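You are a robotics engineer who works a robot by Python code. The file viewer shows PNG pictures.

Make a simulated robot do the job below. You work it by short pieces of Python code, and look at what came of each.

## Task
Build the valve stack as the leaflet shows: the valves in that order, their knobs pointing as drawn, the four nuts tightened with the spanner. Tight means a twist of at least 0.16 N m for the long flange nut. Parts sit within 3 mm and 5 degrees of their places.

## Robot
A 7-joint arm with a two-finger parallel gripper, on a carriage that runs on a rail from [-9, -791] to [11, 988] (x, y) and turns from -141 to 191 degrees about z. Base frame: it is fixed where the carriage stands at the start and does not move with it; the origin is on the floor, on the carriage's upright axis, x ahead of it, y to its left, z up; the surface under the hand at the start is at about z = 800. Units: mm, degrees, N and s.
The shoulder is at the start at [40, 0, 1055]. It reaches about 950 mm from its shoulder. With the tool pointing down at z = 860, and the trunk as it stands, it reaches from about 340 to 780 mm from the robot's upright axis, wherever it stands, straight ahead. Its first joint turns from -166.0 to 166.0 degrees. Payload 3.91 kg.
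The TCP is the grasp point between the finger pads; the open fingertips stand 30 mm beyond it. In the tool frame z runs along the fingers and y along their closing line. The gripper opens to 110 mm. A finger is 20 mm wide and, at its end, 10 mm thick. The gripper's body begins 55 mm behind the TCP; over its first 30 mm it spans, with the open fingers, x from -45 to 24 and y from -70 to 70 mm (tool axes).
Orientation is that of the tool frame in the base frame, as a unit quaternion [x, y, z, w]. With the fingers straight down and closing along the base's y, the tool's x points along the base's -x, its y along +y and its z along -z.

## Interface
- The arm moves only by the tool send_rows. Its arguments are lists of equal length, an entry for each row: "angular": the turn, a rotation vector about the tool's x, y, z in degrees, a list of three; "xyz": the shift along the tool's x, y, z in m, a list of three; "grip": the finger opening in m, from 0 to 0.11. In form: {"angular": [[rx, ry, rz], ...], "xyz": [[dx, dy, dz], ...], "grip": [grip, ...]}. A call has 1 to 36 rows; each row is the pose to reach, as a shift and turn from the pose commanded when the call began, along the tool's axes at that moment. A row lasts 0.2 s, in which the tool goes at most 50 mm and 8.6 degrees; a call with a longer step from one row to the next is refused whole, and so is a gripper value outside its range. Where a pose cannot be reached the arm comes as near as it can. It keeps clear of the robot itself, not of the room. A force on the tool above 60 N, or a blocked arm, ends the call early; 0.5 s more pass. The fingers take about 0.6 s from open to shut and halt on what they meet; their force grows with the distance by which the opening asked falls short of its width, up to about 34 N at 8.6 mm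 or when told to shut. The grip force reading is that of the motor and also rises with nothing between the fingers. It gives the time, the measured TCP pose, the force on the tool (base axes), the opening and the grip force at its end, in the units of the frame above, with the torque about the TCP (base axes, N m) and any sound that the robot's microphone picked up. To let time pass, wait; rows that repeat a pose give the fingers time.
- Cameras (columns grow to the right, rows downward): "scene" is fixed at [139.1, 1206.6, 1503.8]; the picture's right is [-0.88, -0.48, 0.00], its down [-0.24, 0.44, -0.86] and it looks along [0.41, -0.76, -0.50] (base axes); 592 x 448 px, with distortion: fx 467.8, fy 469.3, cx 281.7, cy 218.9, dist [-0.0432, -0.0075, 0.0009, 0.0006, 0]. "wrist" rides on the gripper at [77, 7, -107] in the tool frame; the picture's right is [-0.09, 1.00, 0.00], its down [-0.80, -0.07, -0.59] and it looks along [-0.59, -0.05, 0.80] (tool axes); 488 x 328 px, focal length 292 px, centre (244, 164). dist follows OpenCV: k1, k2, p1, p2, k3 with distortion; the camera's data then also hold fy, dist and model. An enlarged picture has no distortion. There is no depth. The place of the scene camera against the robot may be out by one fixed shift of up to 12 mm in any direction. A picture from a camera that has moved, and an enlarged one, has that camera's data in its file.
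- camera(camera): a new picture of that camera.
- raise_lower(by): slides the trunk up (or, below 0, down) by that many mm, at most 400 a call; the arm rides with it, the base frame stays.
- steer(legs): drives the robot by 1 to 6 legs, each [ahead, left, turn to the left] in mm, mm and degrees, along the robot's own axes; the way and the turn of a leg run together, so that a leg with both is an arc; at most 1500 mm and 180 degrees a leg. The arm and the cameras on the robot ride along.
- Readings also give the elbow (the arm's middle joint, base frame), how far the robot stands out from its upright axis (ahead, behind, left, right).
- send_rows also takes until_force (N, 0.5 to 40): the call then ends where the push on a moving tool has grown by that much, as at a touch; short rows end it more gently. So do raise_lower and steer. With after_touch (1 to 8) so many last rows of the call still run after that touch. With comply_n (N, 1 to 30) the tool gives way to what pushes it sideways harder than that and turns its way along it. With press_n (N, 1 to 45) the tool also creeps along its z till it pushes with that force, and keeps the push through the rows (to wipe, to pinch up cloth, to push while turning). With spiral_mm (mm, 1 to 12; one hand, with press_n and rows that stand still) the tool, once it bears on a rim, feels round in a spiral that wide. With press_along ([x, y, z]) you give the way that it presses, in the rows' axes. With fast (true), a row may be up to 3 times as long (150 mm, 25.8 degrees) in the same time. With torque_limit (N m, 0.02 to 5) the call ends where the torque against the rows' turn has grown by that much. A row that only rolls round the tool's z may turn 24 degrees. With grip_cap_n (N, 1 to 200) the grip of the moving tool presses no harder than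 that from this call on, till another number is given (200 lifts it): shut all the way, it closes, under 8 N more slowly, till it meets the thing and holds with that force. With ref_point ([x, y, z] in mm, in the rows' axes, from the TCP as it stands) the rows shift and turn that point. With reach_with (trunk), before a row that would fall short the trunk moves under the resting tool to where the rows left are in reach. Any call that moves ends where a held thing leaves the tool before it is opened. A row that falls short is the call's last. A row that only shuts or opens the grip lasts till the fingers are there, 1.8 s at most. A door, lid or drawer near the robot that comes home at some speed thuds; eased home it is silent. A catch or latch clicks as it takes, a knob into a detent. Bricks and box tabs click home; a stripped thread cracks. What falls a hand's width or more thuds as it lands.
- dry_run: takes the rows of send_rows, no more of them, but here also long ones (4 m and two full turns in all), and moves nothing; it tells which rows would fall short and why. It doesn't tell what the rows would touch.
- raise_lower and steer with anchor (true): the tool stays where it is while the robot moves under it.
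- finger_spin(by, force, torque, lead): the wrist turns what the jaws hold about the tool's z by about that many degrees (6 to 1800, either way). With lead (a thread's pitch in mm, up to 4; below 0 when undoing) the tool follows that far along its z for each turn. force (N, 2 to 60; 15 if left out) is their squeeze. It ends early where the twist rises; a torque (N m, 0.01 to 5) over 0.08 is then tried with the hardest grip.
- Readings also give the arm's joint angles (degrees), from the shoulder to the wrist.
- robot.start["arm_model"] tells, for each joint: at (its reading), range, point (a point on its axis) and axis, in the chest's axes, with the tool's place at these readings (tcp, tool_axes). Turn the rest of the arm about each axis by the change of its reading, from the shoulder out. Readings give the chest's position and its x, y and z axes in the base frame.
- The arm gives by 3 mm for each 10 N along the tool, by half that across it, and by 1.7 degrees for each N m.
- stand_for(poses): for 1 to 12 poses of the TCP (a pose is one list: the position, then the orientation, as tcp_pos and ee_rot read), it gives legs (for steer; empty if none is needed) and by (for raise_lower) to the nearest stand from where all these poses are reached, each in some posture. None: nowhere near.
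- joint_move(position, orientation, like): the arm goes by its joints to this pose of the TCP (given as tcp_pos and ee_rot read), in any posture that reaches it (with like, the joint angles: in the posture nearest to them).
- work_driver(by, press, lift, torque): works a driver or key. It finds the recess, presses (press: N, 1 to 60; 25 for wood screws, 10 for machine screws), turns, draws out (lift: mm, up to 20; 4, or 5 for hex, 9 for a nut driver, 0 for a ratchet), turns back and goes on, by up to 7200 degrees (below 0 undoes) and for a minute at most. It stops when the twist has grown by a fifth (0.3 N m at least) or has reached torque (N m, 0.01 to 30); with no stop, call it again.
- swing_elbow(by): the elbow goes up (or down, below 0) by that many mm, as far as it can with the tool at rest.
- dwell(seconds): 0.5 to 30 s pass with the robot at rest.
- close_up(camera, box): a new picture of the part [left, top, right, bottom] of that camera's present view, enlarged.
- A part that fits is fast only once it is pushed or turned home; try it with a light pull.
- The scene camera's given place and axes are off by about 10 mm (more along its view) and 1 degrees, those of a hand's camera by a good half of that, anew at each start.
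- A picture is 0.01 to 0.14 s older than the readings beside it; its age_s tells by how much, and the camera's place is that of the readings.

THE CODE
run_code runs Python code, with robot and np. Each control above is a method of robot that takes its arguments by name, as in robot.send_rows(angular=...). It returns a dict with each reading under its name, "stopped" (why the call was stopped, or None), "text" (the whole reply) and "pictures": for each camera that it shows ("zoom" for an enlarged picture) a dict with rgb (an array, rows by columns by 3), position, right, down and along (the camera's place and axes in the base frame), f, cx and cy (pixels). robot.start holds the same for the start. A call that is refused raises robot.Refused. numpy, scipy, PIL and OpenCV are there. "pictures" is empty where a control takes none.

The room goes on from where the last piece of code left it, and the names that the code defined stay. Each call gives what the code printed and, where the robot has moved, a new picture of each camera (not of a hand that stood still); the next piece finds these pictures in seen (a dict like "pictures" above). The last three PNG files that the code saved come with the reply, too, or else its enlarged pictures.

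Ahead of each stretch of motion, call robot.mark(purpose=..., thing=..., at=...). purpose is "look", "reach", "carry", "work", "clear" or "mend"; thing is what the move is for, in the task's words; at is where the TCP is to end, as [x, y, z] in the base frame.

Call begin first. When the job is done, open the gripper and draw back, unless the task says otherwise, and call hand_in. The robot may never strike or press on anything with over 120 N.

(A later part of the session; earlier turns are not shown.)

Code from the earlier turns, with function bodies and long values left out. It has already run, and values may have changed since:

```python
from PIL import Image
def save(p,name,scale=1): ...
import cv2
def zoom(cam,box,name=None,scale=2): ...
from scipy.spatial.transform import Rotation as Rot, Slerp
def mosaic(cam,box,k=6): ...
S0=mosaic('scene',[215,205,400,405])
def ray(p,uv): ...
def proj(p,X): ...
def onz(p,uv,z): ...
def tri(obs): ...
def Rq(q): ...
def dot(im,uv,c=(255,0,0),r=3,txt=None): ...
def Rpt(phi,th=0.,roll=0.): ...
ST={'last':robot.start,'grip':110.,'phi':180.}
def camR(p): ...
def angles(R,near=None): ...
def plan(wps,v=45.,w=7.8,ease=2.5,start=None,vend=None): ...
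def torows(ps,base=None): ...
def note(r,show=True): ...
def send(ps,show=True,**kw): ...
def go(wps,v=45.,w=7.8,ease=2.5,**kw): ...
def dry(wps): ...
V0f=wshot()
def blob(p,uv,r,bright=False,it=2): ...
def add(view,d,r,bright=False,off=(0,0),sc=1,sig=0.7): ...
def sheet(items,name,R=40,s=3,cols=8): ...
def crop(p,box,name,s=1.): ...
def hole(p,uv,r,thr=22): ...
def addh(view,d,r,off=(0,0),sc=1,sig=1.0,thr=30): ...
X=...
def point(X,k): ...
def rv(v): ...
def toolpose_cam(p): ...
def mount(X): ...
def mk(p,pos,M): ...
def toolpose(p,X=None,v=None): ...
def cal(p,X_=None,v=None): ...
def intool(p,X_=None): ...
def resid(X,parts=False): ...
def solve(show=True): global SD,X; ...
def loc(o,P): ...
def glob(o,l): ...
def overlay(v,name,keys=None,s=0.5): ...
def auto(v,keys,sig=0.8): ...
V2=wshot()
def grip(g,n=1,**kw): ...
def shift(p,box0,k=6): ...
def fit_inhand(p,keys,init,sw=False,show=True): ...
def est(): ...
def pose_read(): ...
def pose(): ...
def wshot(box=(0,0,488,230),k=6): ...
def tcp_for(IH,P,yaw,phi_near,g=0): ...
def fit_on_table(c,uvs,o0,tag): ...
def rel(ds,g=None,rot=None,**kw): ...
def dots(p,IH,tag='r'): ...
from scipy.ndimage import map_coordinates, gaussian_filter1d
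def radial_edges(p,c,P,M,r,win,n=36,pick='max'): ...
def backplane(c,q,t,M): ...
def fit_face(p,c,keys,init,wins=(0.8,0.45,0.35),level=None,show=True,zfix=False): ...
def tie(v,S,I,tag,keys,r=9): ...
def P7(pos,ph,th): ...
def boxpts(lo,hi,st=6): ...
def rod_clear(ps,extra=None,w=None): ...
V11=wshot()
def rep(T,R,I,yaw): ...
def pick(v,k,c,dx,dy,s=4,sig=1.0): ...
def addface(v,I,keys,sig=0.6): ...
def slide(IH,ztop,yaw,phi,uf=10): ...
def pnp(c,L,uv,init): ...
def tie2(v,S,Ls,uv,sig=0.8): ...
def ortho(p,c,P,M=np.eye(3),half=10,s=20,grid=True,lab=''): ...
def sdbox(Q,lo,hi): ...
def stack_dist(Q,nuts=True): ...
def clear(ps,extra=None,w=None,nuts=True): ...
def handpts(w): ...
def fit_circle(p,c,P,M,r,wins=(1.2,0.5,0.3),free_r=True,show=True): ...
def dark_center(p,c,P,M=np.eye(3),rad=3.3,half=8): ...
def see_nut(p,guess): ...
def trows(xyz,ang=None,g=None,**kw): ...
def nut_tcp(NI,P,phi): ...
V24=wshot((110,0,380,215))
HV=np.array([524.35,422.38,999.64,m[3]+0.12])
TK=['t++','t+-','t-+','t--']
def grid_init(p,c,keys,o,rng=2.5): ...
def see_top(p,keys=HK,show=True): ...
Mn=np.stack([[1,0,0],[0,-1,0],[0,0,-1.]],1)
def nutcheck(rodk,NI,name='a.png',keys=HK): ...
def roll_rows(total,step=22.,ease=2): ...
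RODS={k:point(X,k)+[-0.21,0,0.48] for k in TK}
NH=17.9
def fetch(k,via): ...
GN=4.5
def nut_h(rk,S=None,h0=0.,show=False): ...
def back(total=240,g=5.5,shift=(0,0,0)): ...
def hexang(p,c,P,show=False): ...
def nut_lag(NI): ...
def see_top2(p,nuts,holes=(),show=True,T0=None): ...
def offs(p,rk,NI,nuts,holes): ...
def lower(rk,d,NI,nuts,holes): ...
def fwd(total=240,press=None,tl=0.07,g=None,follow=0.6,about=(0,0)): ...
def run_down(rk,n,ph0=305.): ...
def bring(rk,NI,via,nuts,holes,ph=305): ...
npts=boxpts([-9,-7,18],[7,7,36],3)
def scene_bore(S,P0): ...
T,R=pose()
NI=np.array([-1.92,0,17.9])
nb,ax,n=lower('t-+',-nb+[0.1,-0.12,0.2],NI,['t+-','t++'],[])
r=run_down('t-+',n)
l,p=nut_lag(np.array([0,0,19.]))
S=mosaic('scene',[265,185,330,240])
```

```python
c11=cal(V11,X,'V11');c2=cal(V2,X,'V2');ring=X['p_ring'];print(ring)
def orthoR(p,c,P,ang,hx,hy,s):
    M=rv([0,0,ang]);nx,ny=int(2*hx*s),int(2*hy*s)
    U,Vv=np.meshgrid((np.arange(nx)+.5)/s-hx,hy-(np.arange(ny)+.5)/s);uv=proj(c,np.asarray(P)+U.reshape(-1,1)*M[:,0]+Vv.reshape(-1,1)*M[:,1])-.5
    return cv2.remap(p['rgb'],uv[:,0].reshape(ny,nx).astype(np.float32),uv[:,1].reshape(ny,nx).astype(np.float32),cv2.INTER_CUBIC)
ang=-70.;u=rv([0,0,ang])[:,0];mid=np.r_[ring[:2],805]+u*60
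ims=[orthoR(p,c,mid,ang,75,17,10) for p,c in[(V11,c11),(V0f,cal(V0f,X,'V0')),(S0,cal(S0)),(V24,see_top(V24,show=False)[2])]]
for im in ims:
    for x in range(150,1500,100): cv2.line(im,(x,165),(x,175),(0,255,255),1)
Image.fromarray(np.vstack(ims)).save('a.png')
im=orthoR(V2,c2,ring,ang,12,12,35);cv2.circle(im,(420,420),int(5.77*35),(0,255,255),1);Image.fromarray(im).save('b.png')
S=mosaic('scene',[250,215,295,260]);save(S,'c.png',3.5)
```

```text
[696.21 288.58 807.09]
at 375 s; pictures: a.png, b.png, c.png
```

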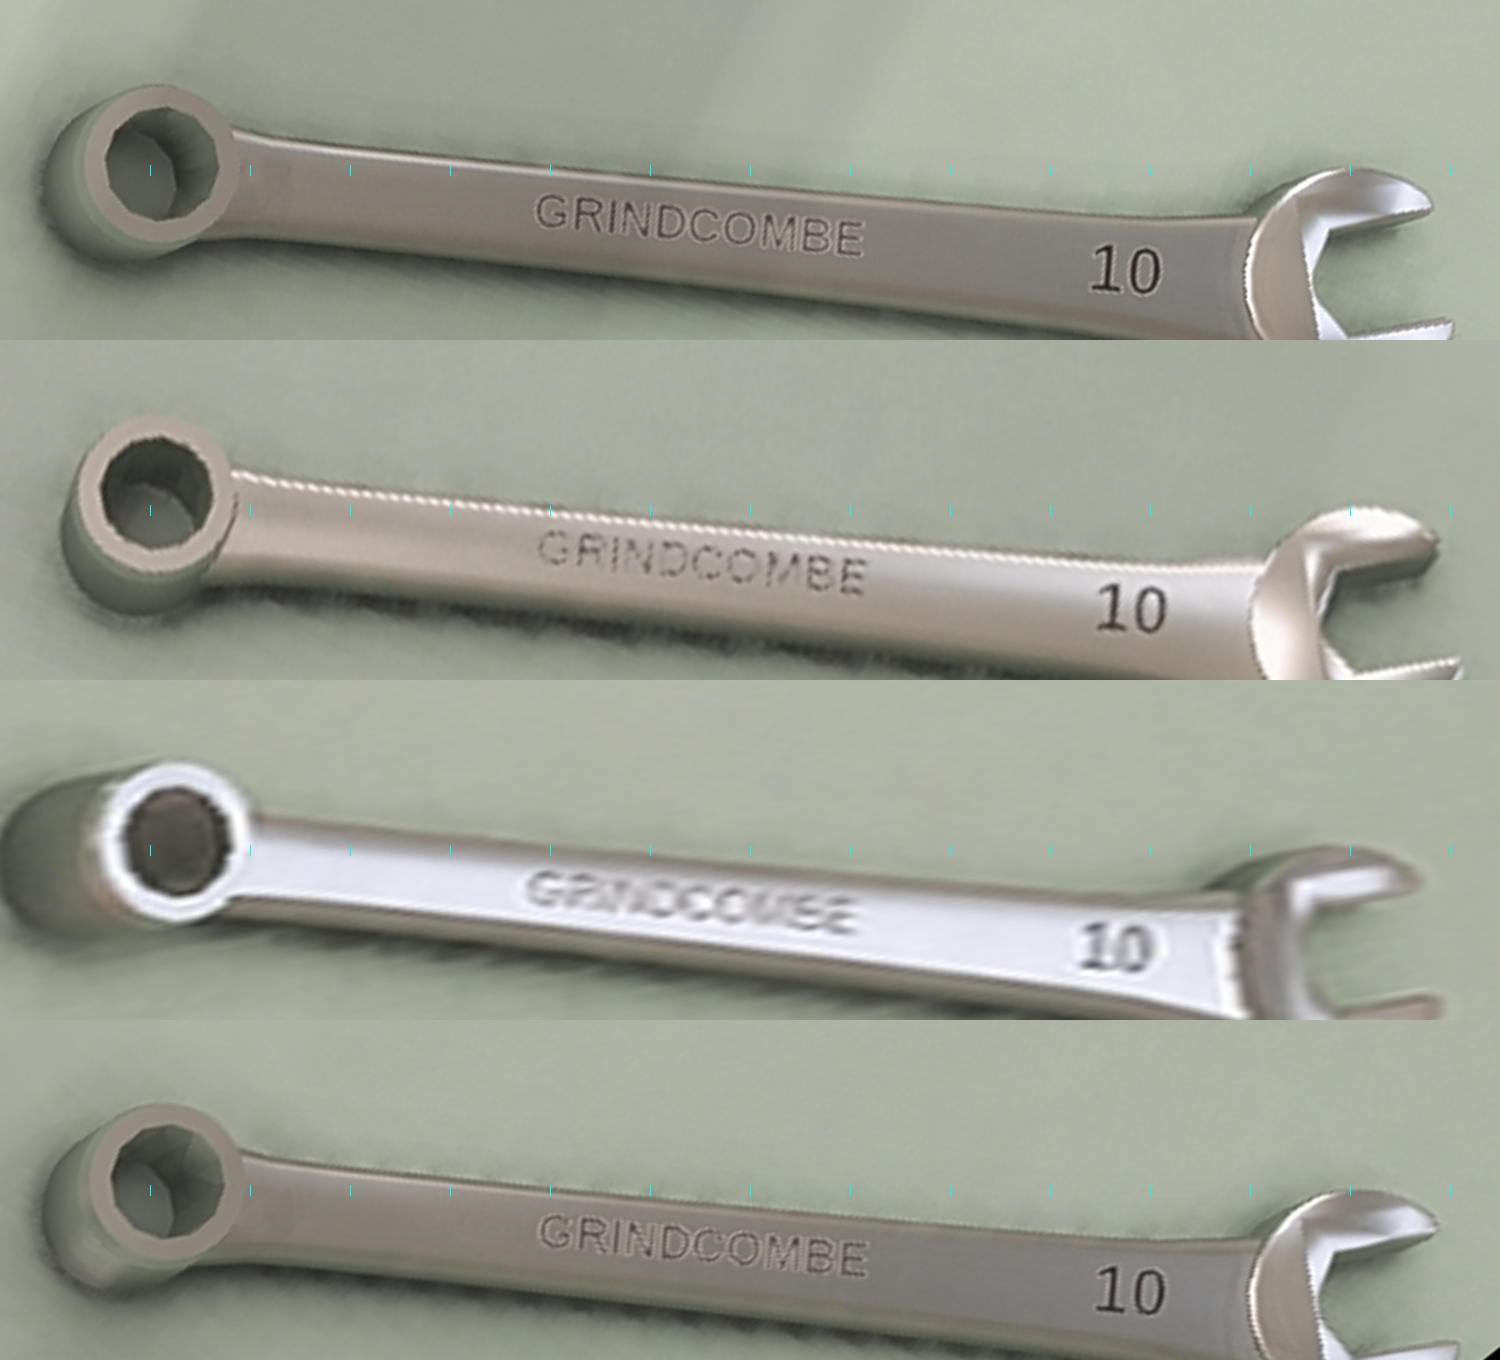

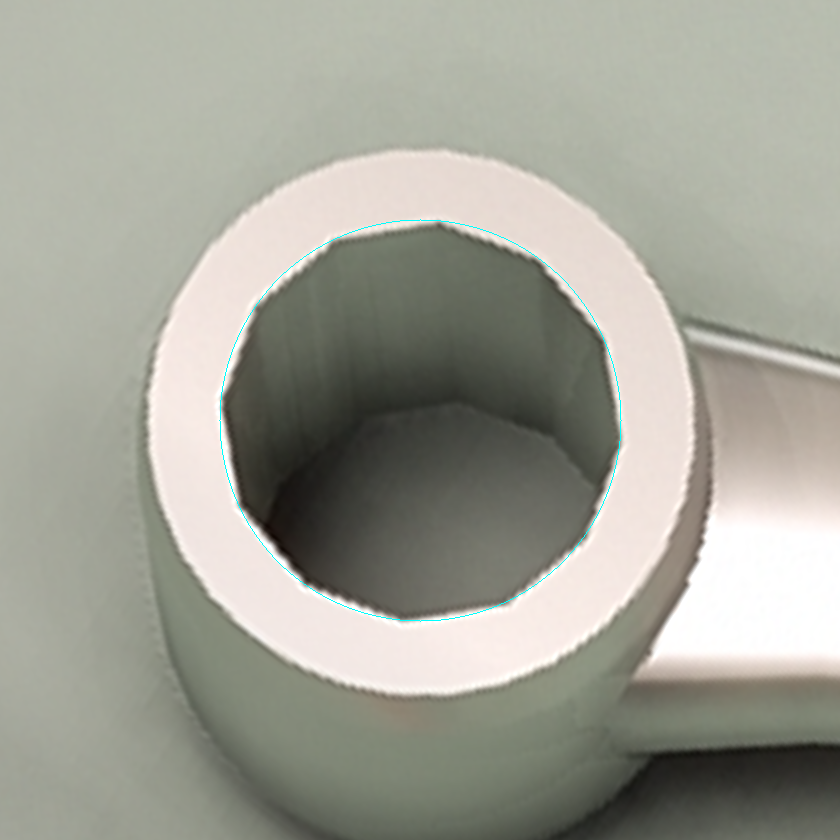

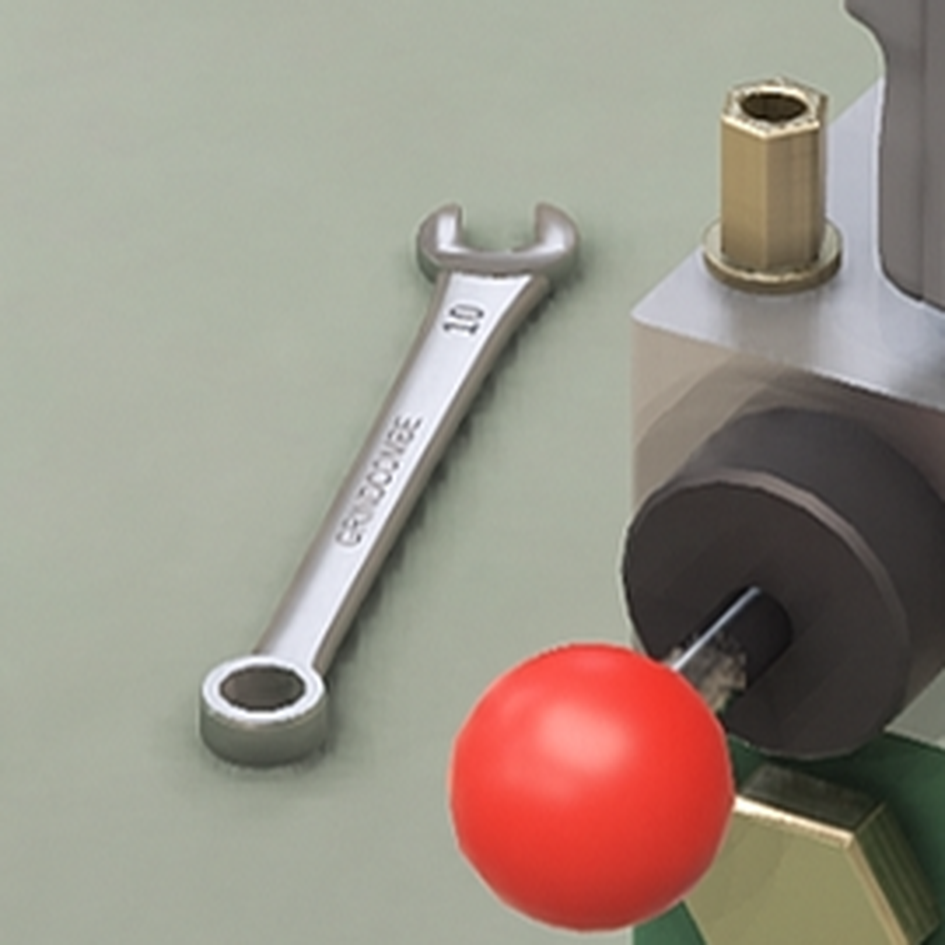

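```python
phs=285.1;us=rv([0,0,phs])[:,0];gs=np.r_[ring[:2],830]+us*75;print(gs)
robot.mark(purpose='clear',thing='long flange nut',at=[509,442,1063])
grip(18);ST['phi']=76.2
T,R=pose()
wp=[(T+[0,0,28],78,0,19),((590,360,1066),160,0,24),((700,240,950),265,0,28),(gs+[0,0,28],phs,0,28)]
ps,_=plan(wp,v=44,w=8,ease=3);cl=clear(ps);print(len(ps),cl);assert cl[2:].min()>=8
t=robot.dry_run(**torows(ps+[(gs,Rpt(phs),28)]))['text'];print(t);assert 'every row is in reach' in t
robot.mark(purpose='reach',thing='spanner',at=[float(a) for a in gs])
r=go(wp,v=44,w=8,ease=3);assert not r['stopped']
note(robot.dwell(seconds=0.5),False)
P1=wshot((170,0,320,215));save(P1,'a.png')
T,R=toolpose(P1);im=orthoR(P1,cal(P1),np.r_[gs[:2],804]+us*25,phs,45,16,16)
cv2.line(im,(0,256),(1440,256),(0,255,255),1)
for x in range(0,1440,80): cv2.line(im,(x,250),(x,262),(0,255,255),1)
Image.fromarray(im).save('b.png')
```

```text
[715.74 216.17 830.  ]
t 375.3 tcp [509.2, 442.5, 1035.3] ang [76.19  0.   -0.  ] F [-0.4, 0.0, -0.7] M [-0.02, 0.01, 0.03] w 18.7 0.1 J [-17.5, 17.3, -15.2, 106.7, 5.4, 56.8, 103.8] stop: None
   mean force: [-0.27, 1.07, -0.37] | joints allow a turn about the tool's z of: [120.0, -330.0]
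30 [  3.  16.  16.  17.  17.  18.  18.  18.  19.  26.  35.  44.  51.  58.  64.  71.  75.  81.  90.  98. 108. 112. 116. 118. 125. 135. 149. 154. 156. 157.]
would fall short: row 25, 26, 27, 28, 29, 30, 31 (row 25: joint 7 at its end (1 is at the shoulder); short by 4.0 mm and 65.0 degrees; another posture of the arm reaches the last pose; with reach_with the robot looks for a place from which the rows are in reach)
Traceback (most recent call last):
  File "code78", line 7, in <module>
    t=robot.dry_run(**torows(ps+[(gs,Rpt(phs),28)]))['text'];print(t);assert 'every row is in reach' in t
                                                                             ^^^^^^^^^^^^^^^^^^^^^^^^^^^^
AssertionError
at 375 s; pictures: scene, wrist
```

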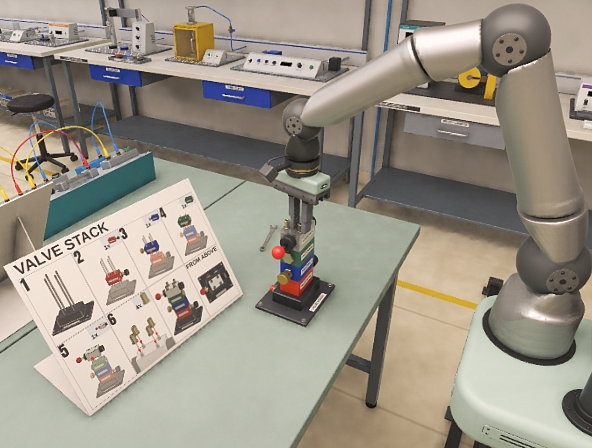

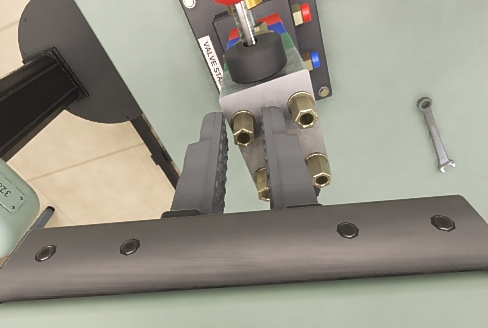

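```python
def torows(ps,base=None):
    T,R=pose() if base is None else base;A=[];prev=np.zeros(3)
    for p,r,g in ps:
        v=np.degrees(Rot.from_matrix(R.T@r).as_rotvec());n=np.linalg.norm(v)
        if n>1e-6:
            alt=v*(n-360)/n
            if np.linalg.norm(alt-prev)<np.linalg.norm(v-prev): v=alt
        A.append([float(a) for a in v]);prev=v
    return dict(angular=A,xyz=[[float(a) for a in R.T@(p-T)/1000] for p,r,g in ps],grip=[g/1000 for p,r,g in ps])
t=robot.dry_run(**torows(ps+[(gs,Rpt(phs),28)]))['text'];print(t);assert 'every row is in reach' in t
robot.mark(purpose='reach',thing='spanner',at=[float(a) for a in gs])
r=go(wp,v=44,w=8,ease=3);assert not r['stopped']
note(robot.dwell(seconds=0.5),False)
P1=wshot((170,0,320,215));save(P1,'a.png')
T,R=toolpose(P1);im=orthoR(P1,cal(P1),np.r_[gs[:2],804]+us*25,phs,45,16,16)
cv2.line(im,(0,256),(1440,256),(0,255,255),1)
for x in range(0,1440,80): cv2.line(im,(x,250),(x,262),(0,255,255),1)
Image.fromarray(im).save('b.png')
```

```text
every row is in reach
t 381.7 tcp [714.7, 218.3, 858.6] ang [285.11  -0.02  -0.16] F [-1.0, 0.5, -0.6] M [-0.02, 0.0, 0.01] w 27.5 0.0 J [23.3, 64.8, 18.5, 52.6, -18.6, 65.3, -112.2] stop: None
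   joints allow a turn about the tool's z of: [310.0, -70.0]
at 382 s; pictures: scene, wrist, a.png, b.png
```

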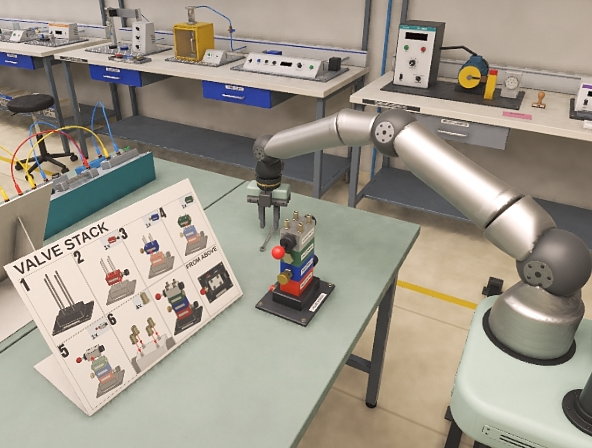

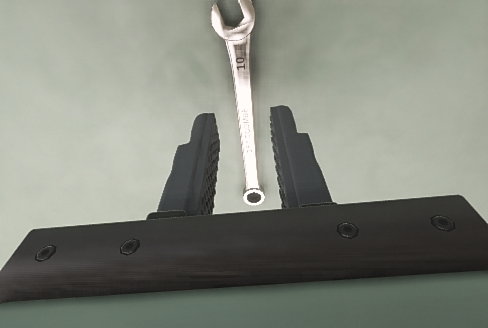

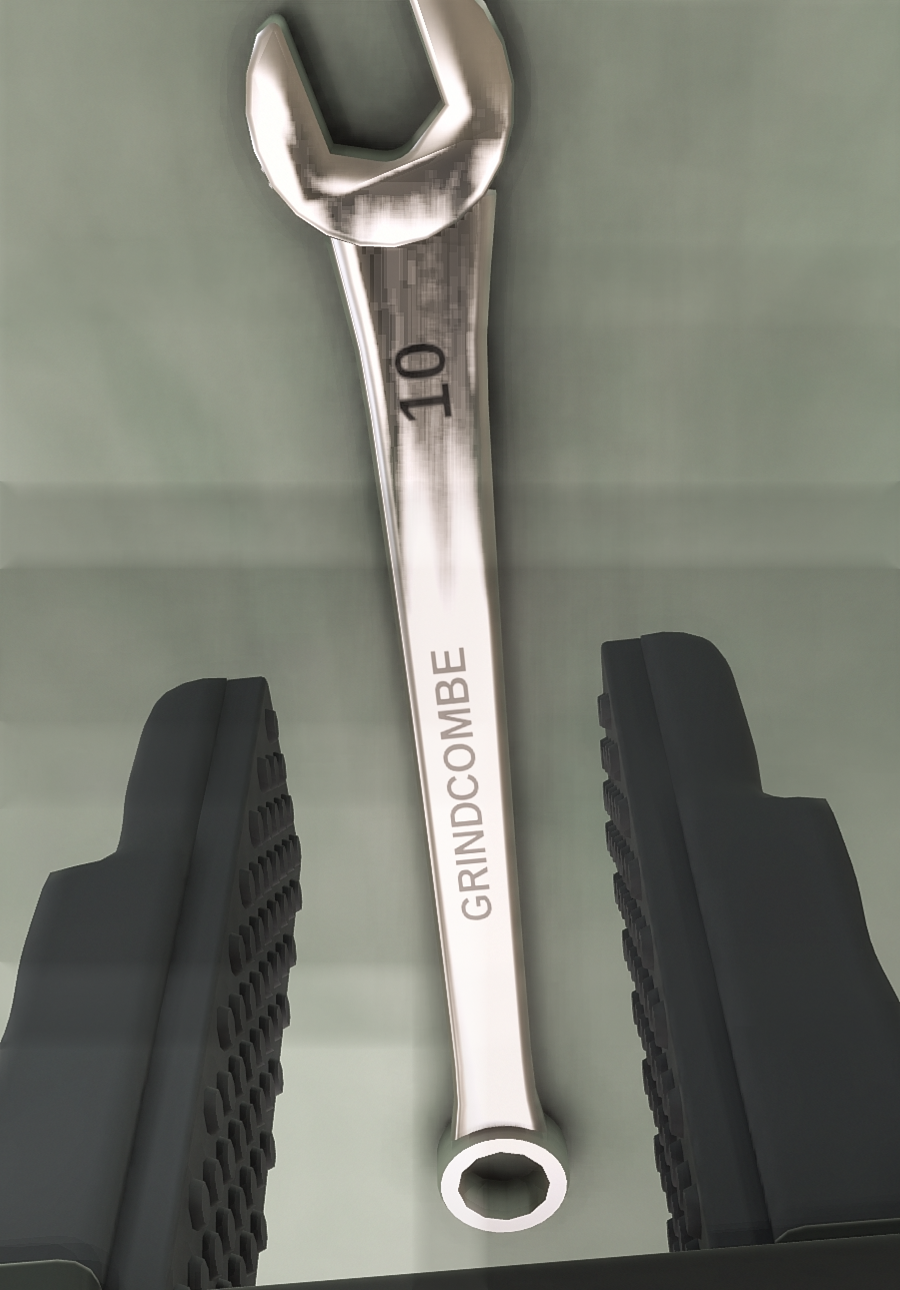

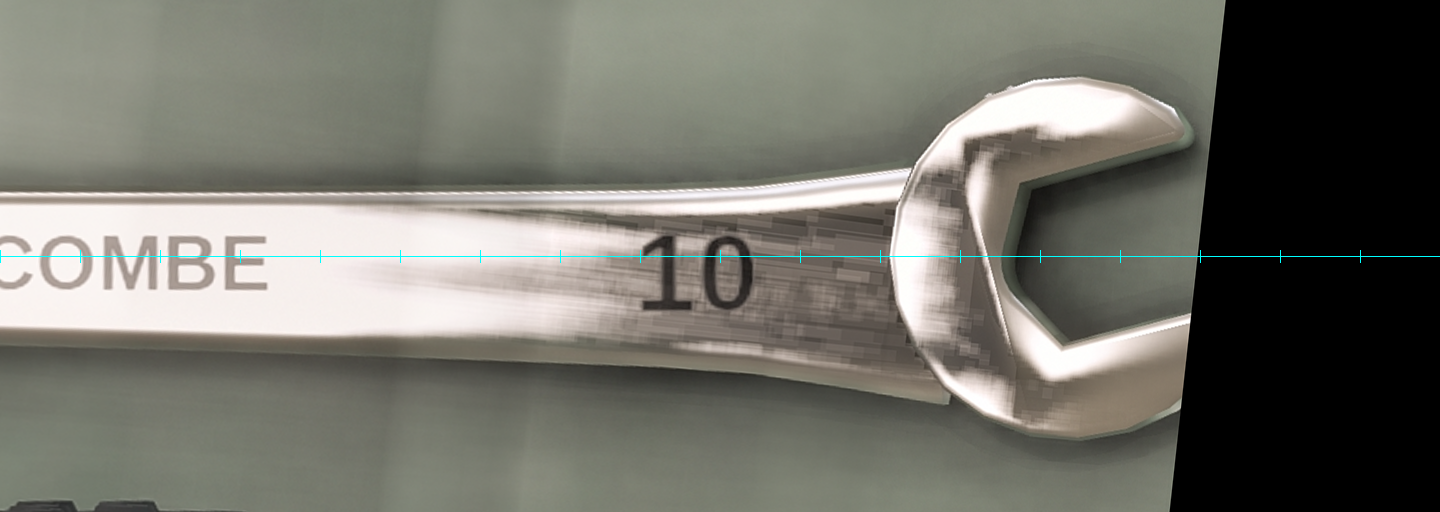

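```python
ns=np.array([-us[1],us[0],0]);g2=gs+us*6-ns*1.15;phs2=284.3
ST['est']=toolpose(P1);ST['est_t']=ST['last']['t'];T,R=pose();print(T,g2)
ps,_=plan([(np.r_[g2[:2],836],phs2,0,22)],v=5,ease=1)
ps+=[(np.r_[g2[:2],z],ps[-1][1],22) for z in (834,832.5,831.3,830.3,829.3,828.3,827.3)]
r=send(ps,until_force=3)
print(pose()[0])
if r['stopped'] and pose()[0][2]<832:
    grip(0)
    P2=wshot((170,0,320,215));save(P2,'a.png')
    S=mosaic('scene',[245,195,300,260]);save(S,'b.png',3)
```

```text
[715.33 217.99 858.64] [716.2  210.08 830.  ]
t 385.0 tcp [717.1, 208.7, 829.9] ang [284.54  -0.09  -0.07] F [-0.6, 0.0, 0.3] M [0.03, 0.02, 0.02] w 22.3 0.1 J [23.8, 67.7, 18.2, 51.3, -18.7, 63.4, -112.5] stop: stopped in row 11: the force on the tool changed by as much as was asked; the commanded pose now lies on the row's line, as far along as the tool got
   joints allow a turn about the tool's z of: [310.0, -70.0] | stopped in row 11: the force on the tool changed by as much as was asked; the commanded pose now lies on the row's line, as far along as the tool got
[716.38 208.07 830.24]
t 385.5 tcp [716.3, 209.7, 830.2] ang [284.54  -0.09  -0.07] F [0.8, -0.1, -0.1] M [0.03, 0.02, 0.03] w 11.4 33.6 J [23.7, 67.9, 18.2, 50.9, -18.7, 63.6, -112.5] stop: None
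   mean force: [-0.07, 0.0, -0.1] | joints allow a turn about the tool's z of: [310.0, -70.0]
at 386 s; pictures: scene, wrist, a.png, b.png
```

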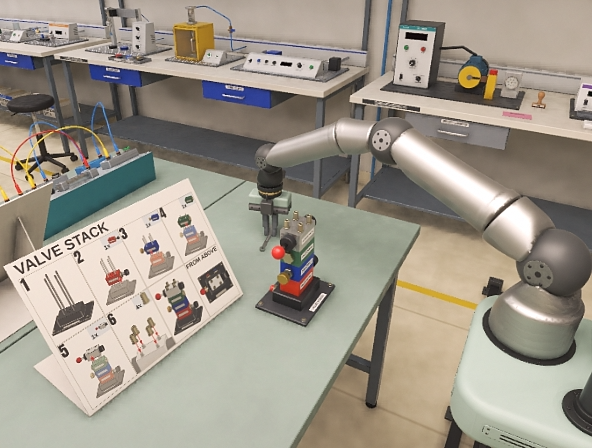

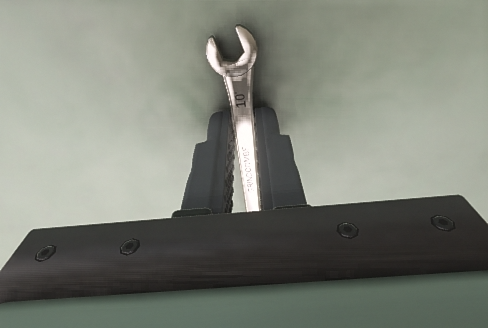

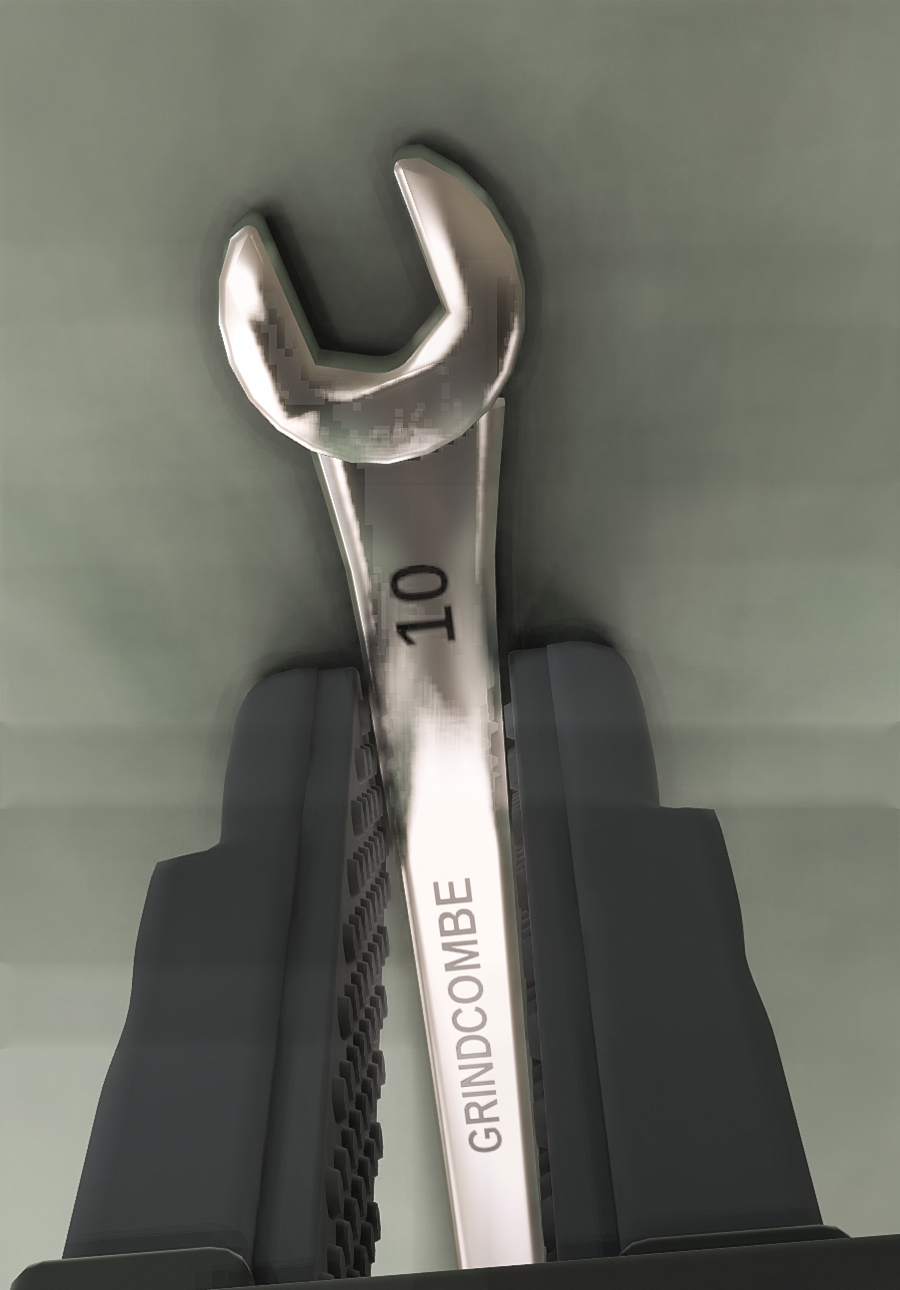

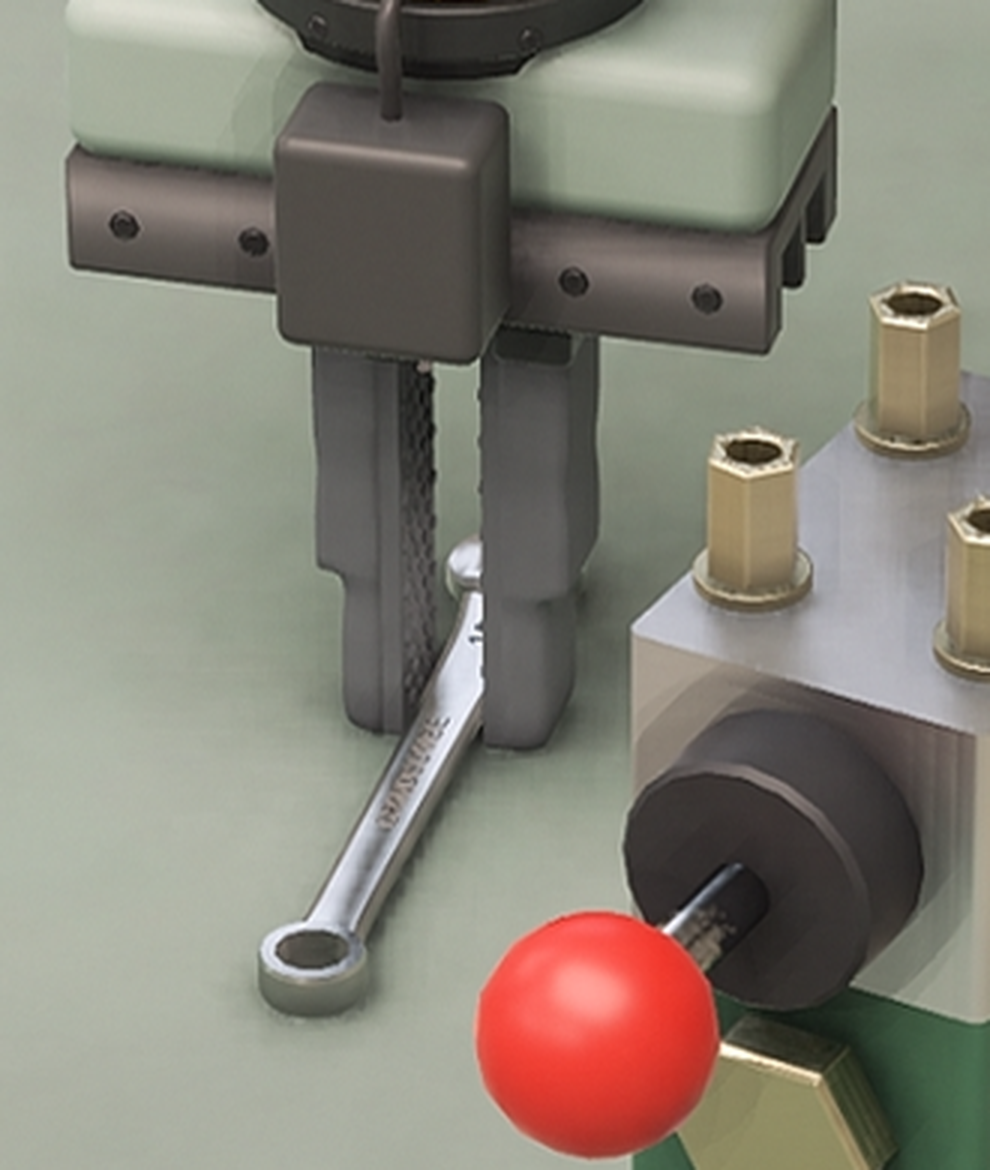

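```python
def flipcam(p):
    ci=intool(p);return mk(p,Mn.T@ci['position'],Mn.T@camR(ci))   # tool frame with z up, y to the left
ZJ=-25.7
im=orthoR(P2,flipcam(P2),[42,0,ZJ],0,16,14,35)
for x in range(0,1121,35): cv2.line(im,(x,484),(x,496),(0,255,255),1)
cv2.line(im,(560,0),(560,980),(0,255,255),1);cv2.line(im,(0,490),(1120,490),(0,255,255),1)
Image.fromarray(im).save('a.png')
S=mosaic('scene',[275,200,325,235]);cs=cal(S)
ims=[]
for k in TK:
    P=np.r_[RODS[k][:2],HV[2]+NH];b=scene_bore(S,P);P=P+b[1]*cs['right']+[0,0,b[2]];ims.append(ortho(S,cs,P,half=8,s=22,lab=k));print(k,b,hexang(S,cs,P))
Image.fromarray(np.hstack(ims)).save('b.png')
```

```text
t++ (np.float32(122.41436), np.float64(-0.5), np.float64(-0.7)) 51.0
t+- (np.float32(105.0754), np.float64(-0.5), np.float64(-0.7)) 10.5
t-+ (np.float32(113.44962), np.float64(-0.5), np.float64(-0.6)) 15.0
t-- (np.float32(93.46991), np.float64(-0.5), np.float64(-0.7)) 18.0
at 386 s; pictures: a.png, b.png
```

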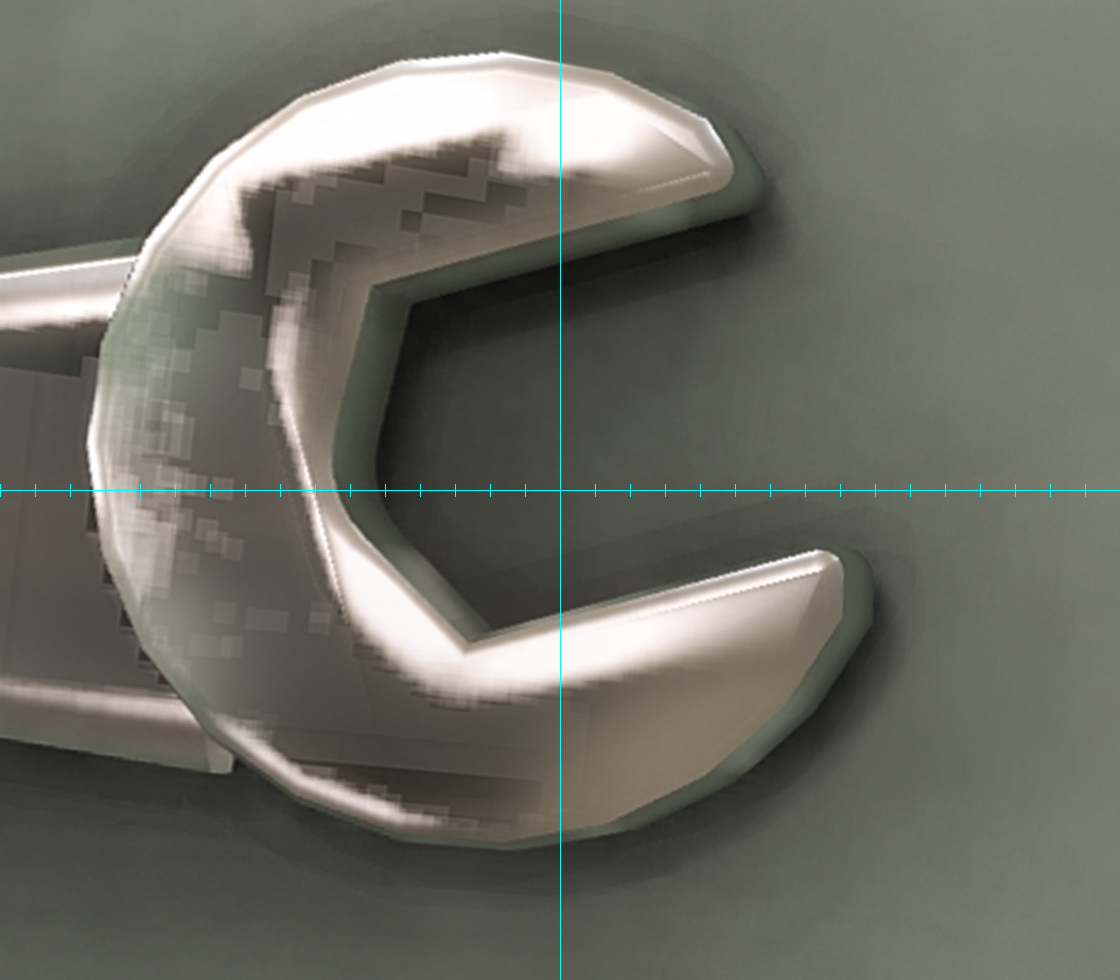

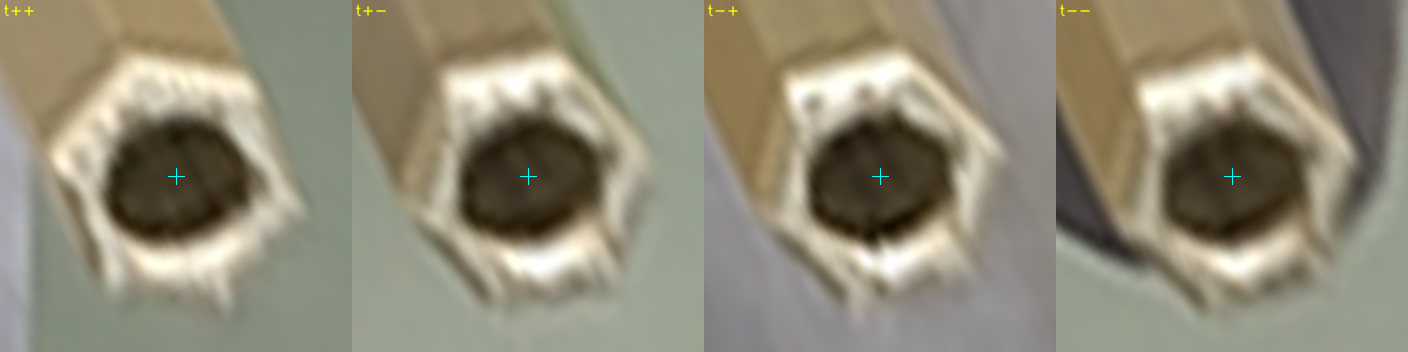

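```python
JA=15.3;JC=np.array([41.9,-1.75,28.0]);HEX={'t++':50.1,'t+-':11.,'t-+':15.5,'t--':17.5};ZS=1009.5
spts=np.vstack([boxpts([-90,-8,22],[28,8,30],3),boxpts([28,-12,25],[50,11,30],3)])
def jaw_pose(rk,psi,back_=0.,dz=0.):
    ph=psi-JA;P=np.r_[RODS[rk][:2],ZS+dz]-back_*rv([0,0,psi])[:,0]
    return P-Rpt(ph)@JC,ph
def jawview(rk,psi,name='a.png'):
    p=wshot((185,0,290,100));T,R=toolpose(p);cf=flipcam(p);ci=intool(p)
    up=R.T@[0,0,1.];zn=(HV[2]+NH-T[2])
    g=R.T@(np.r_[RODS[rk][:2],HV[2]+NH]-T);gf=Mn.T@g
    n=dark_center(p,cf,gf,half=8);n,_=fit_circle(p,cf,n,np.eye(3),3.38,wins=(0.6,0.35))
    u=rv([0,0,JA])[:,0];v=np.array([-u[1],u[0],0]);J=Mn.T@JC
    a=orthoR(p,cf,[47,2,ZJ],0,17,13,26);b=orthoR(p,cf,n,JA,9,13,26)
    px=lambda P:(int(round(((P[0]-47+17)*26-.5)*16)),int(round(((13-(P[1]-2))*26-.5)*16)))
    for s in(-1,1): cv2.line(a,px(J-4*u+5.3*s*v),px(J+20*u+5.3*s*v),(0,255,255),1,cv2.LINE_AA,4)
    cv2.line(a,px(J-4*u+5.3*v),px(J-4*u-5.3*v),(0,255,255),1,cv2.LINE_AA,4)
    for s in(-1,1): cv2.line(b,(0,int(338+s*130)),(468,int(338+s*130)),(0,255,255),1)
    cv2.line(b,(0,338),(468,338),(0,255,255),1)
    Image.fromarray(np.hstack([a,b])).save(name)
    d=n-J;print('nut from jaw: along %.2f left %.2f  top over jaw middle %.1f'%(d@u,d@v,d[2]),'hex vs jaw',(hexang(p,cf,n)-JA+30)%60-30)
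    return p,d@u,d@v,n
psi=HEX['t++']+240;hov,ph=jaw_pose('t++',psi,14);print(hov,ph)
T,R=pose()
wp=[(T+[-1,2,55],284,0,0),((625,400,1050),280,0,0),(hov+[10,-2,30],ph,0,0),(hov,ph,0,0)]
ps,_=plan(wp,v=34,ease=4);cl=clear(ps,spts,11.4);print(len(ps),cl);assert cl[:-3].min()>=8
robot.mark(purpose='carry',thing='spanner',at=[float(a) for a in jaw_pose('t++',psi)[0]])
r=go(wp,v=34,ease=4);assert not r['stopped']
note(robot.dwell(seconds=0.5))
p,al,le,n=jawview('t++',psi)
S=mosaic('scene',[250,190,330,250]);save(S,'b.png',2.2)
```

```text
[ 530.92  496.96 1037.5 ] 274.8
19 [107. 107. 109. 117. 125. 126. 120. 106.  94.  82.  69.  60.  45.  28.  21.  20.   6.   0.   0.]
t 389.7 tcp [533.0, 497.2, 1037.3] ang [274.62  -0.4    0.26] F [-0.2, 0.2, -0.5] M [0.01, 0.0, 0.01] w 11.4 33.9 J [8.4, 21.9, 24.0, 100.8, -9.8, 59.2, -75.5] stop: None
   joints allow a turn about the tool's z of: [310.0, -140.0]
t 390.2 tcp [532.9, 497.0, 1037.5] ang [274.62  -0.4    0.26] F [0.5, -0.1, -0.1] M [0.01, -0.01, 0.01] w 11.4 33.9 J [8.4, 21.8, 24.0, 100.8, -9.8, 59.2, -75.5] stop: None
   mean force: [0.19, 0.2, -0.43]
circle [ 55.67   4.77 -19.22] r 3.35 n 72 med 0.016
nut from jaw: along 14.07 left -0.72  top over jaw middle 8.8 hex vs jaw 1.1999999999999993
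at 390 s; pictures: scene, wrist, a.png, b.png
```

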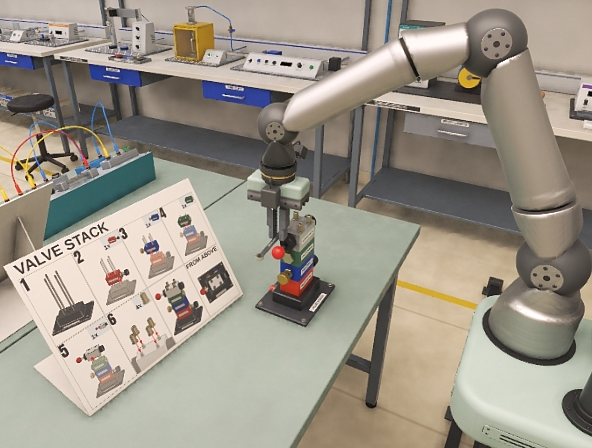

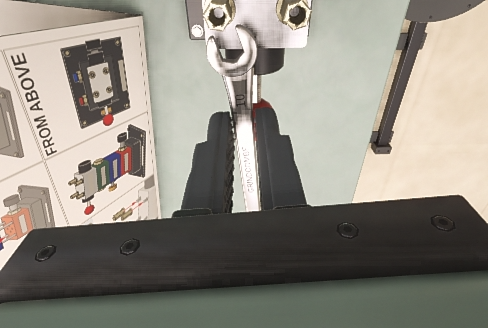

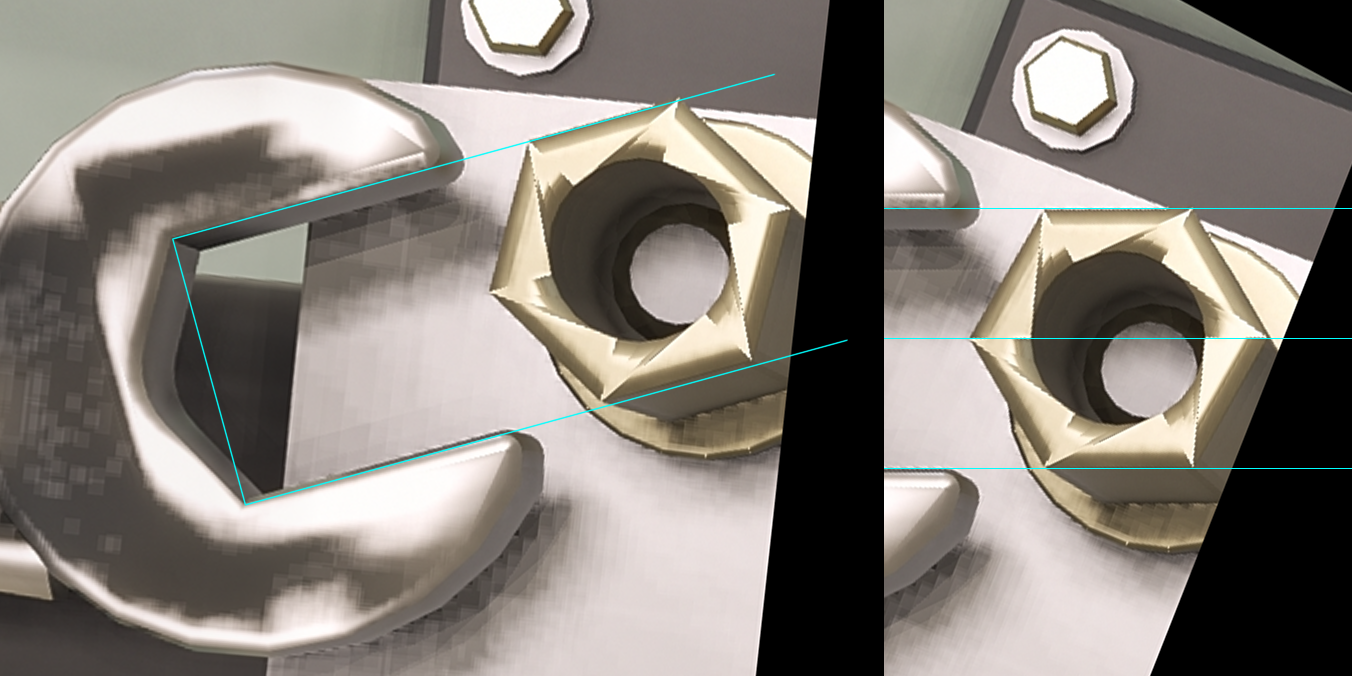

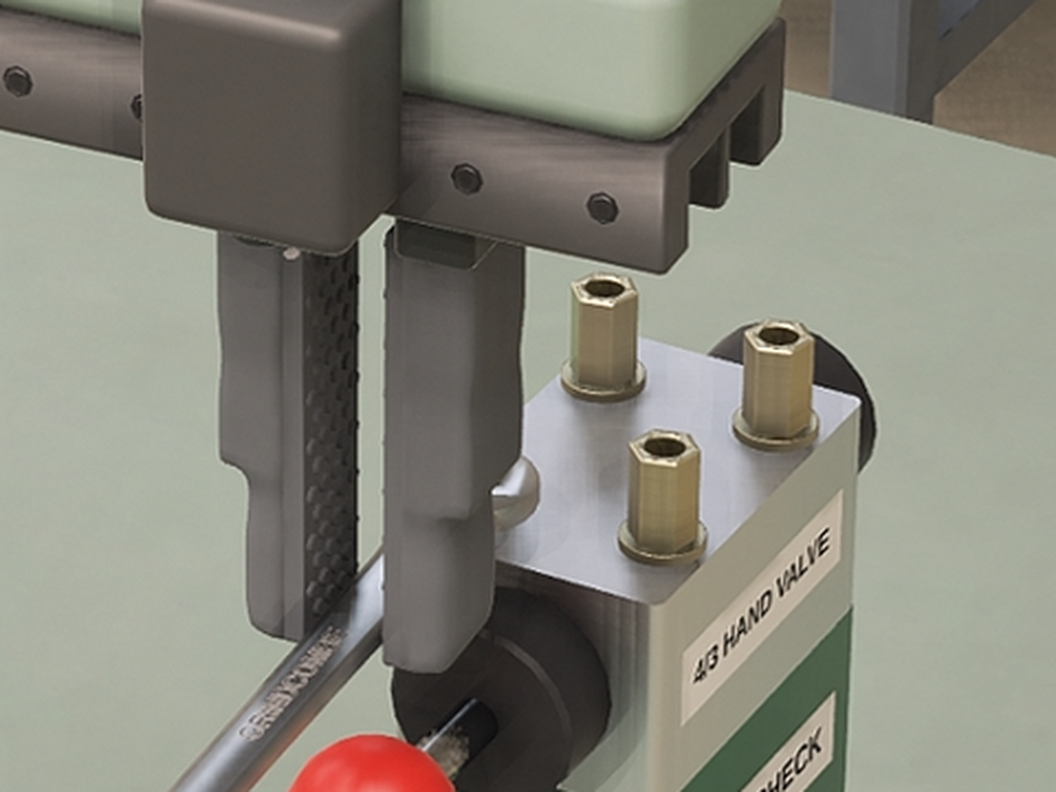

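```python
uJ=Mn@rv([0,0,JA])[:,0];vJ=Mn@rv([0,0,JA+90])[:,0]
def slide_on(al,le,dyaw=0.):
    ss=np.r_[2,4,np.linspace(5.5,al,5)]
    xyz=[uJ*s+vJ*le*min(1,s/3.) for s in ss]
    if abs(dyaw)>0.7:
        A=[-dyaw*min(1,s/3.) for s in ss];xyz=[x+JC-rv([0,0,a])@JC for x,a in zip(xyz,A)]
    else: A=[0]*len(ss)
    return trows(xyz,[(0,0,a) for a in A],until_force=5)
robot.mark(purpose='work',thing='long flange nut',at=[float(a) for a in jaw_pose('t++',psi)[0]])
r=slide_on(al,le)
note(robot.dwell(seconds=0.5))
p,al,le,n=jawview('t++',psi)
```

```text
t 391.9 tcp [535.9, 484.3, 1037.0] ang [274.62  -0.47   0.34] F [1.6, 0.8, -1.1] M [0.06, -0.03, 0.09] w 11.4 34.1 J [9.7, 21.9, 23.7, 100.6, -9.6, 59.1, -77.2] stop: None
   joints allow a turn about the tool's z of: [310.0, -140.0]
t 392.4 tcp [535.9, 484.3, 1037.0] ang [274.62  -0.47   0.34] F [1.5, 0.7, -0.8] M [0.0, -0.06, 0.04] w 11.4 34.3 J [9.6, 21.9, 23.7, 100.6, -9.7, 59.1, -77.2] stop: None
   mean force: [1.76, 0.41, -0.52]
circle [ 43.23   2.31 -18.88] r 3.352 n 72 med 0.02
nut from jaw: along 1.43 left 0.19  top over jaw middle 9.1 hex vs jaw -2.3000000000000007
at 392 s; pictures: scene, wrist, a.png
```

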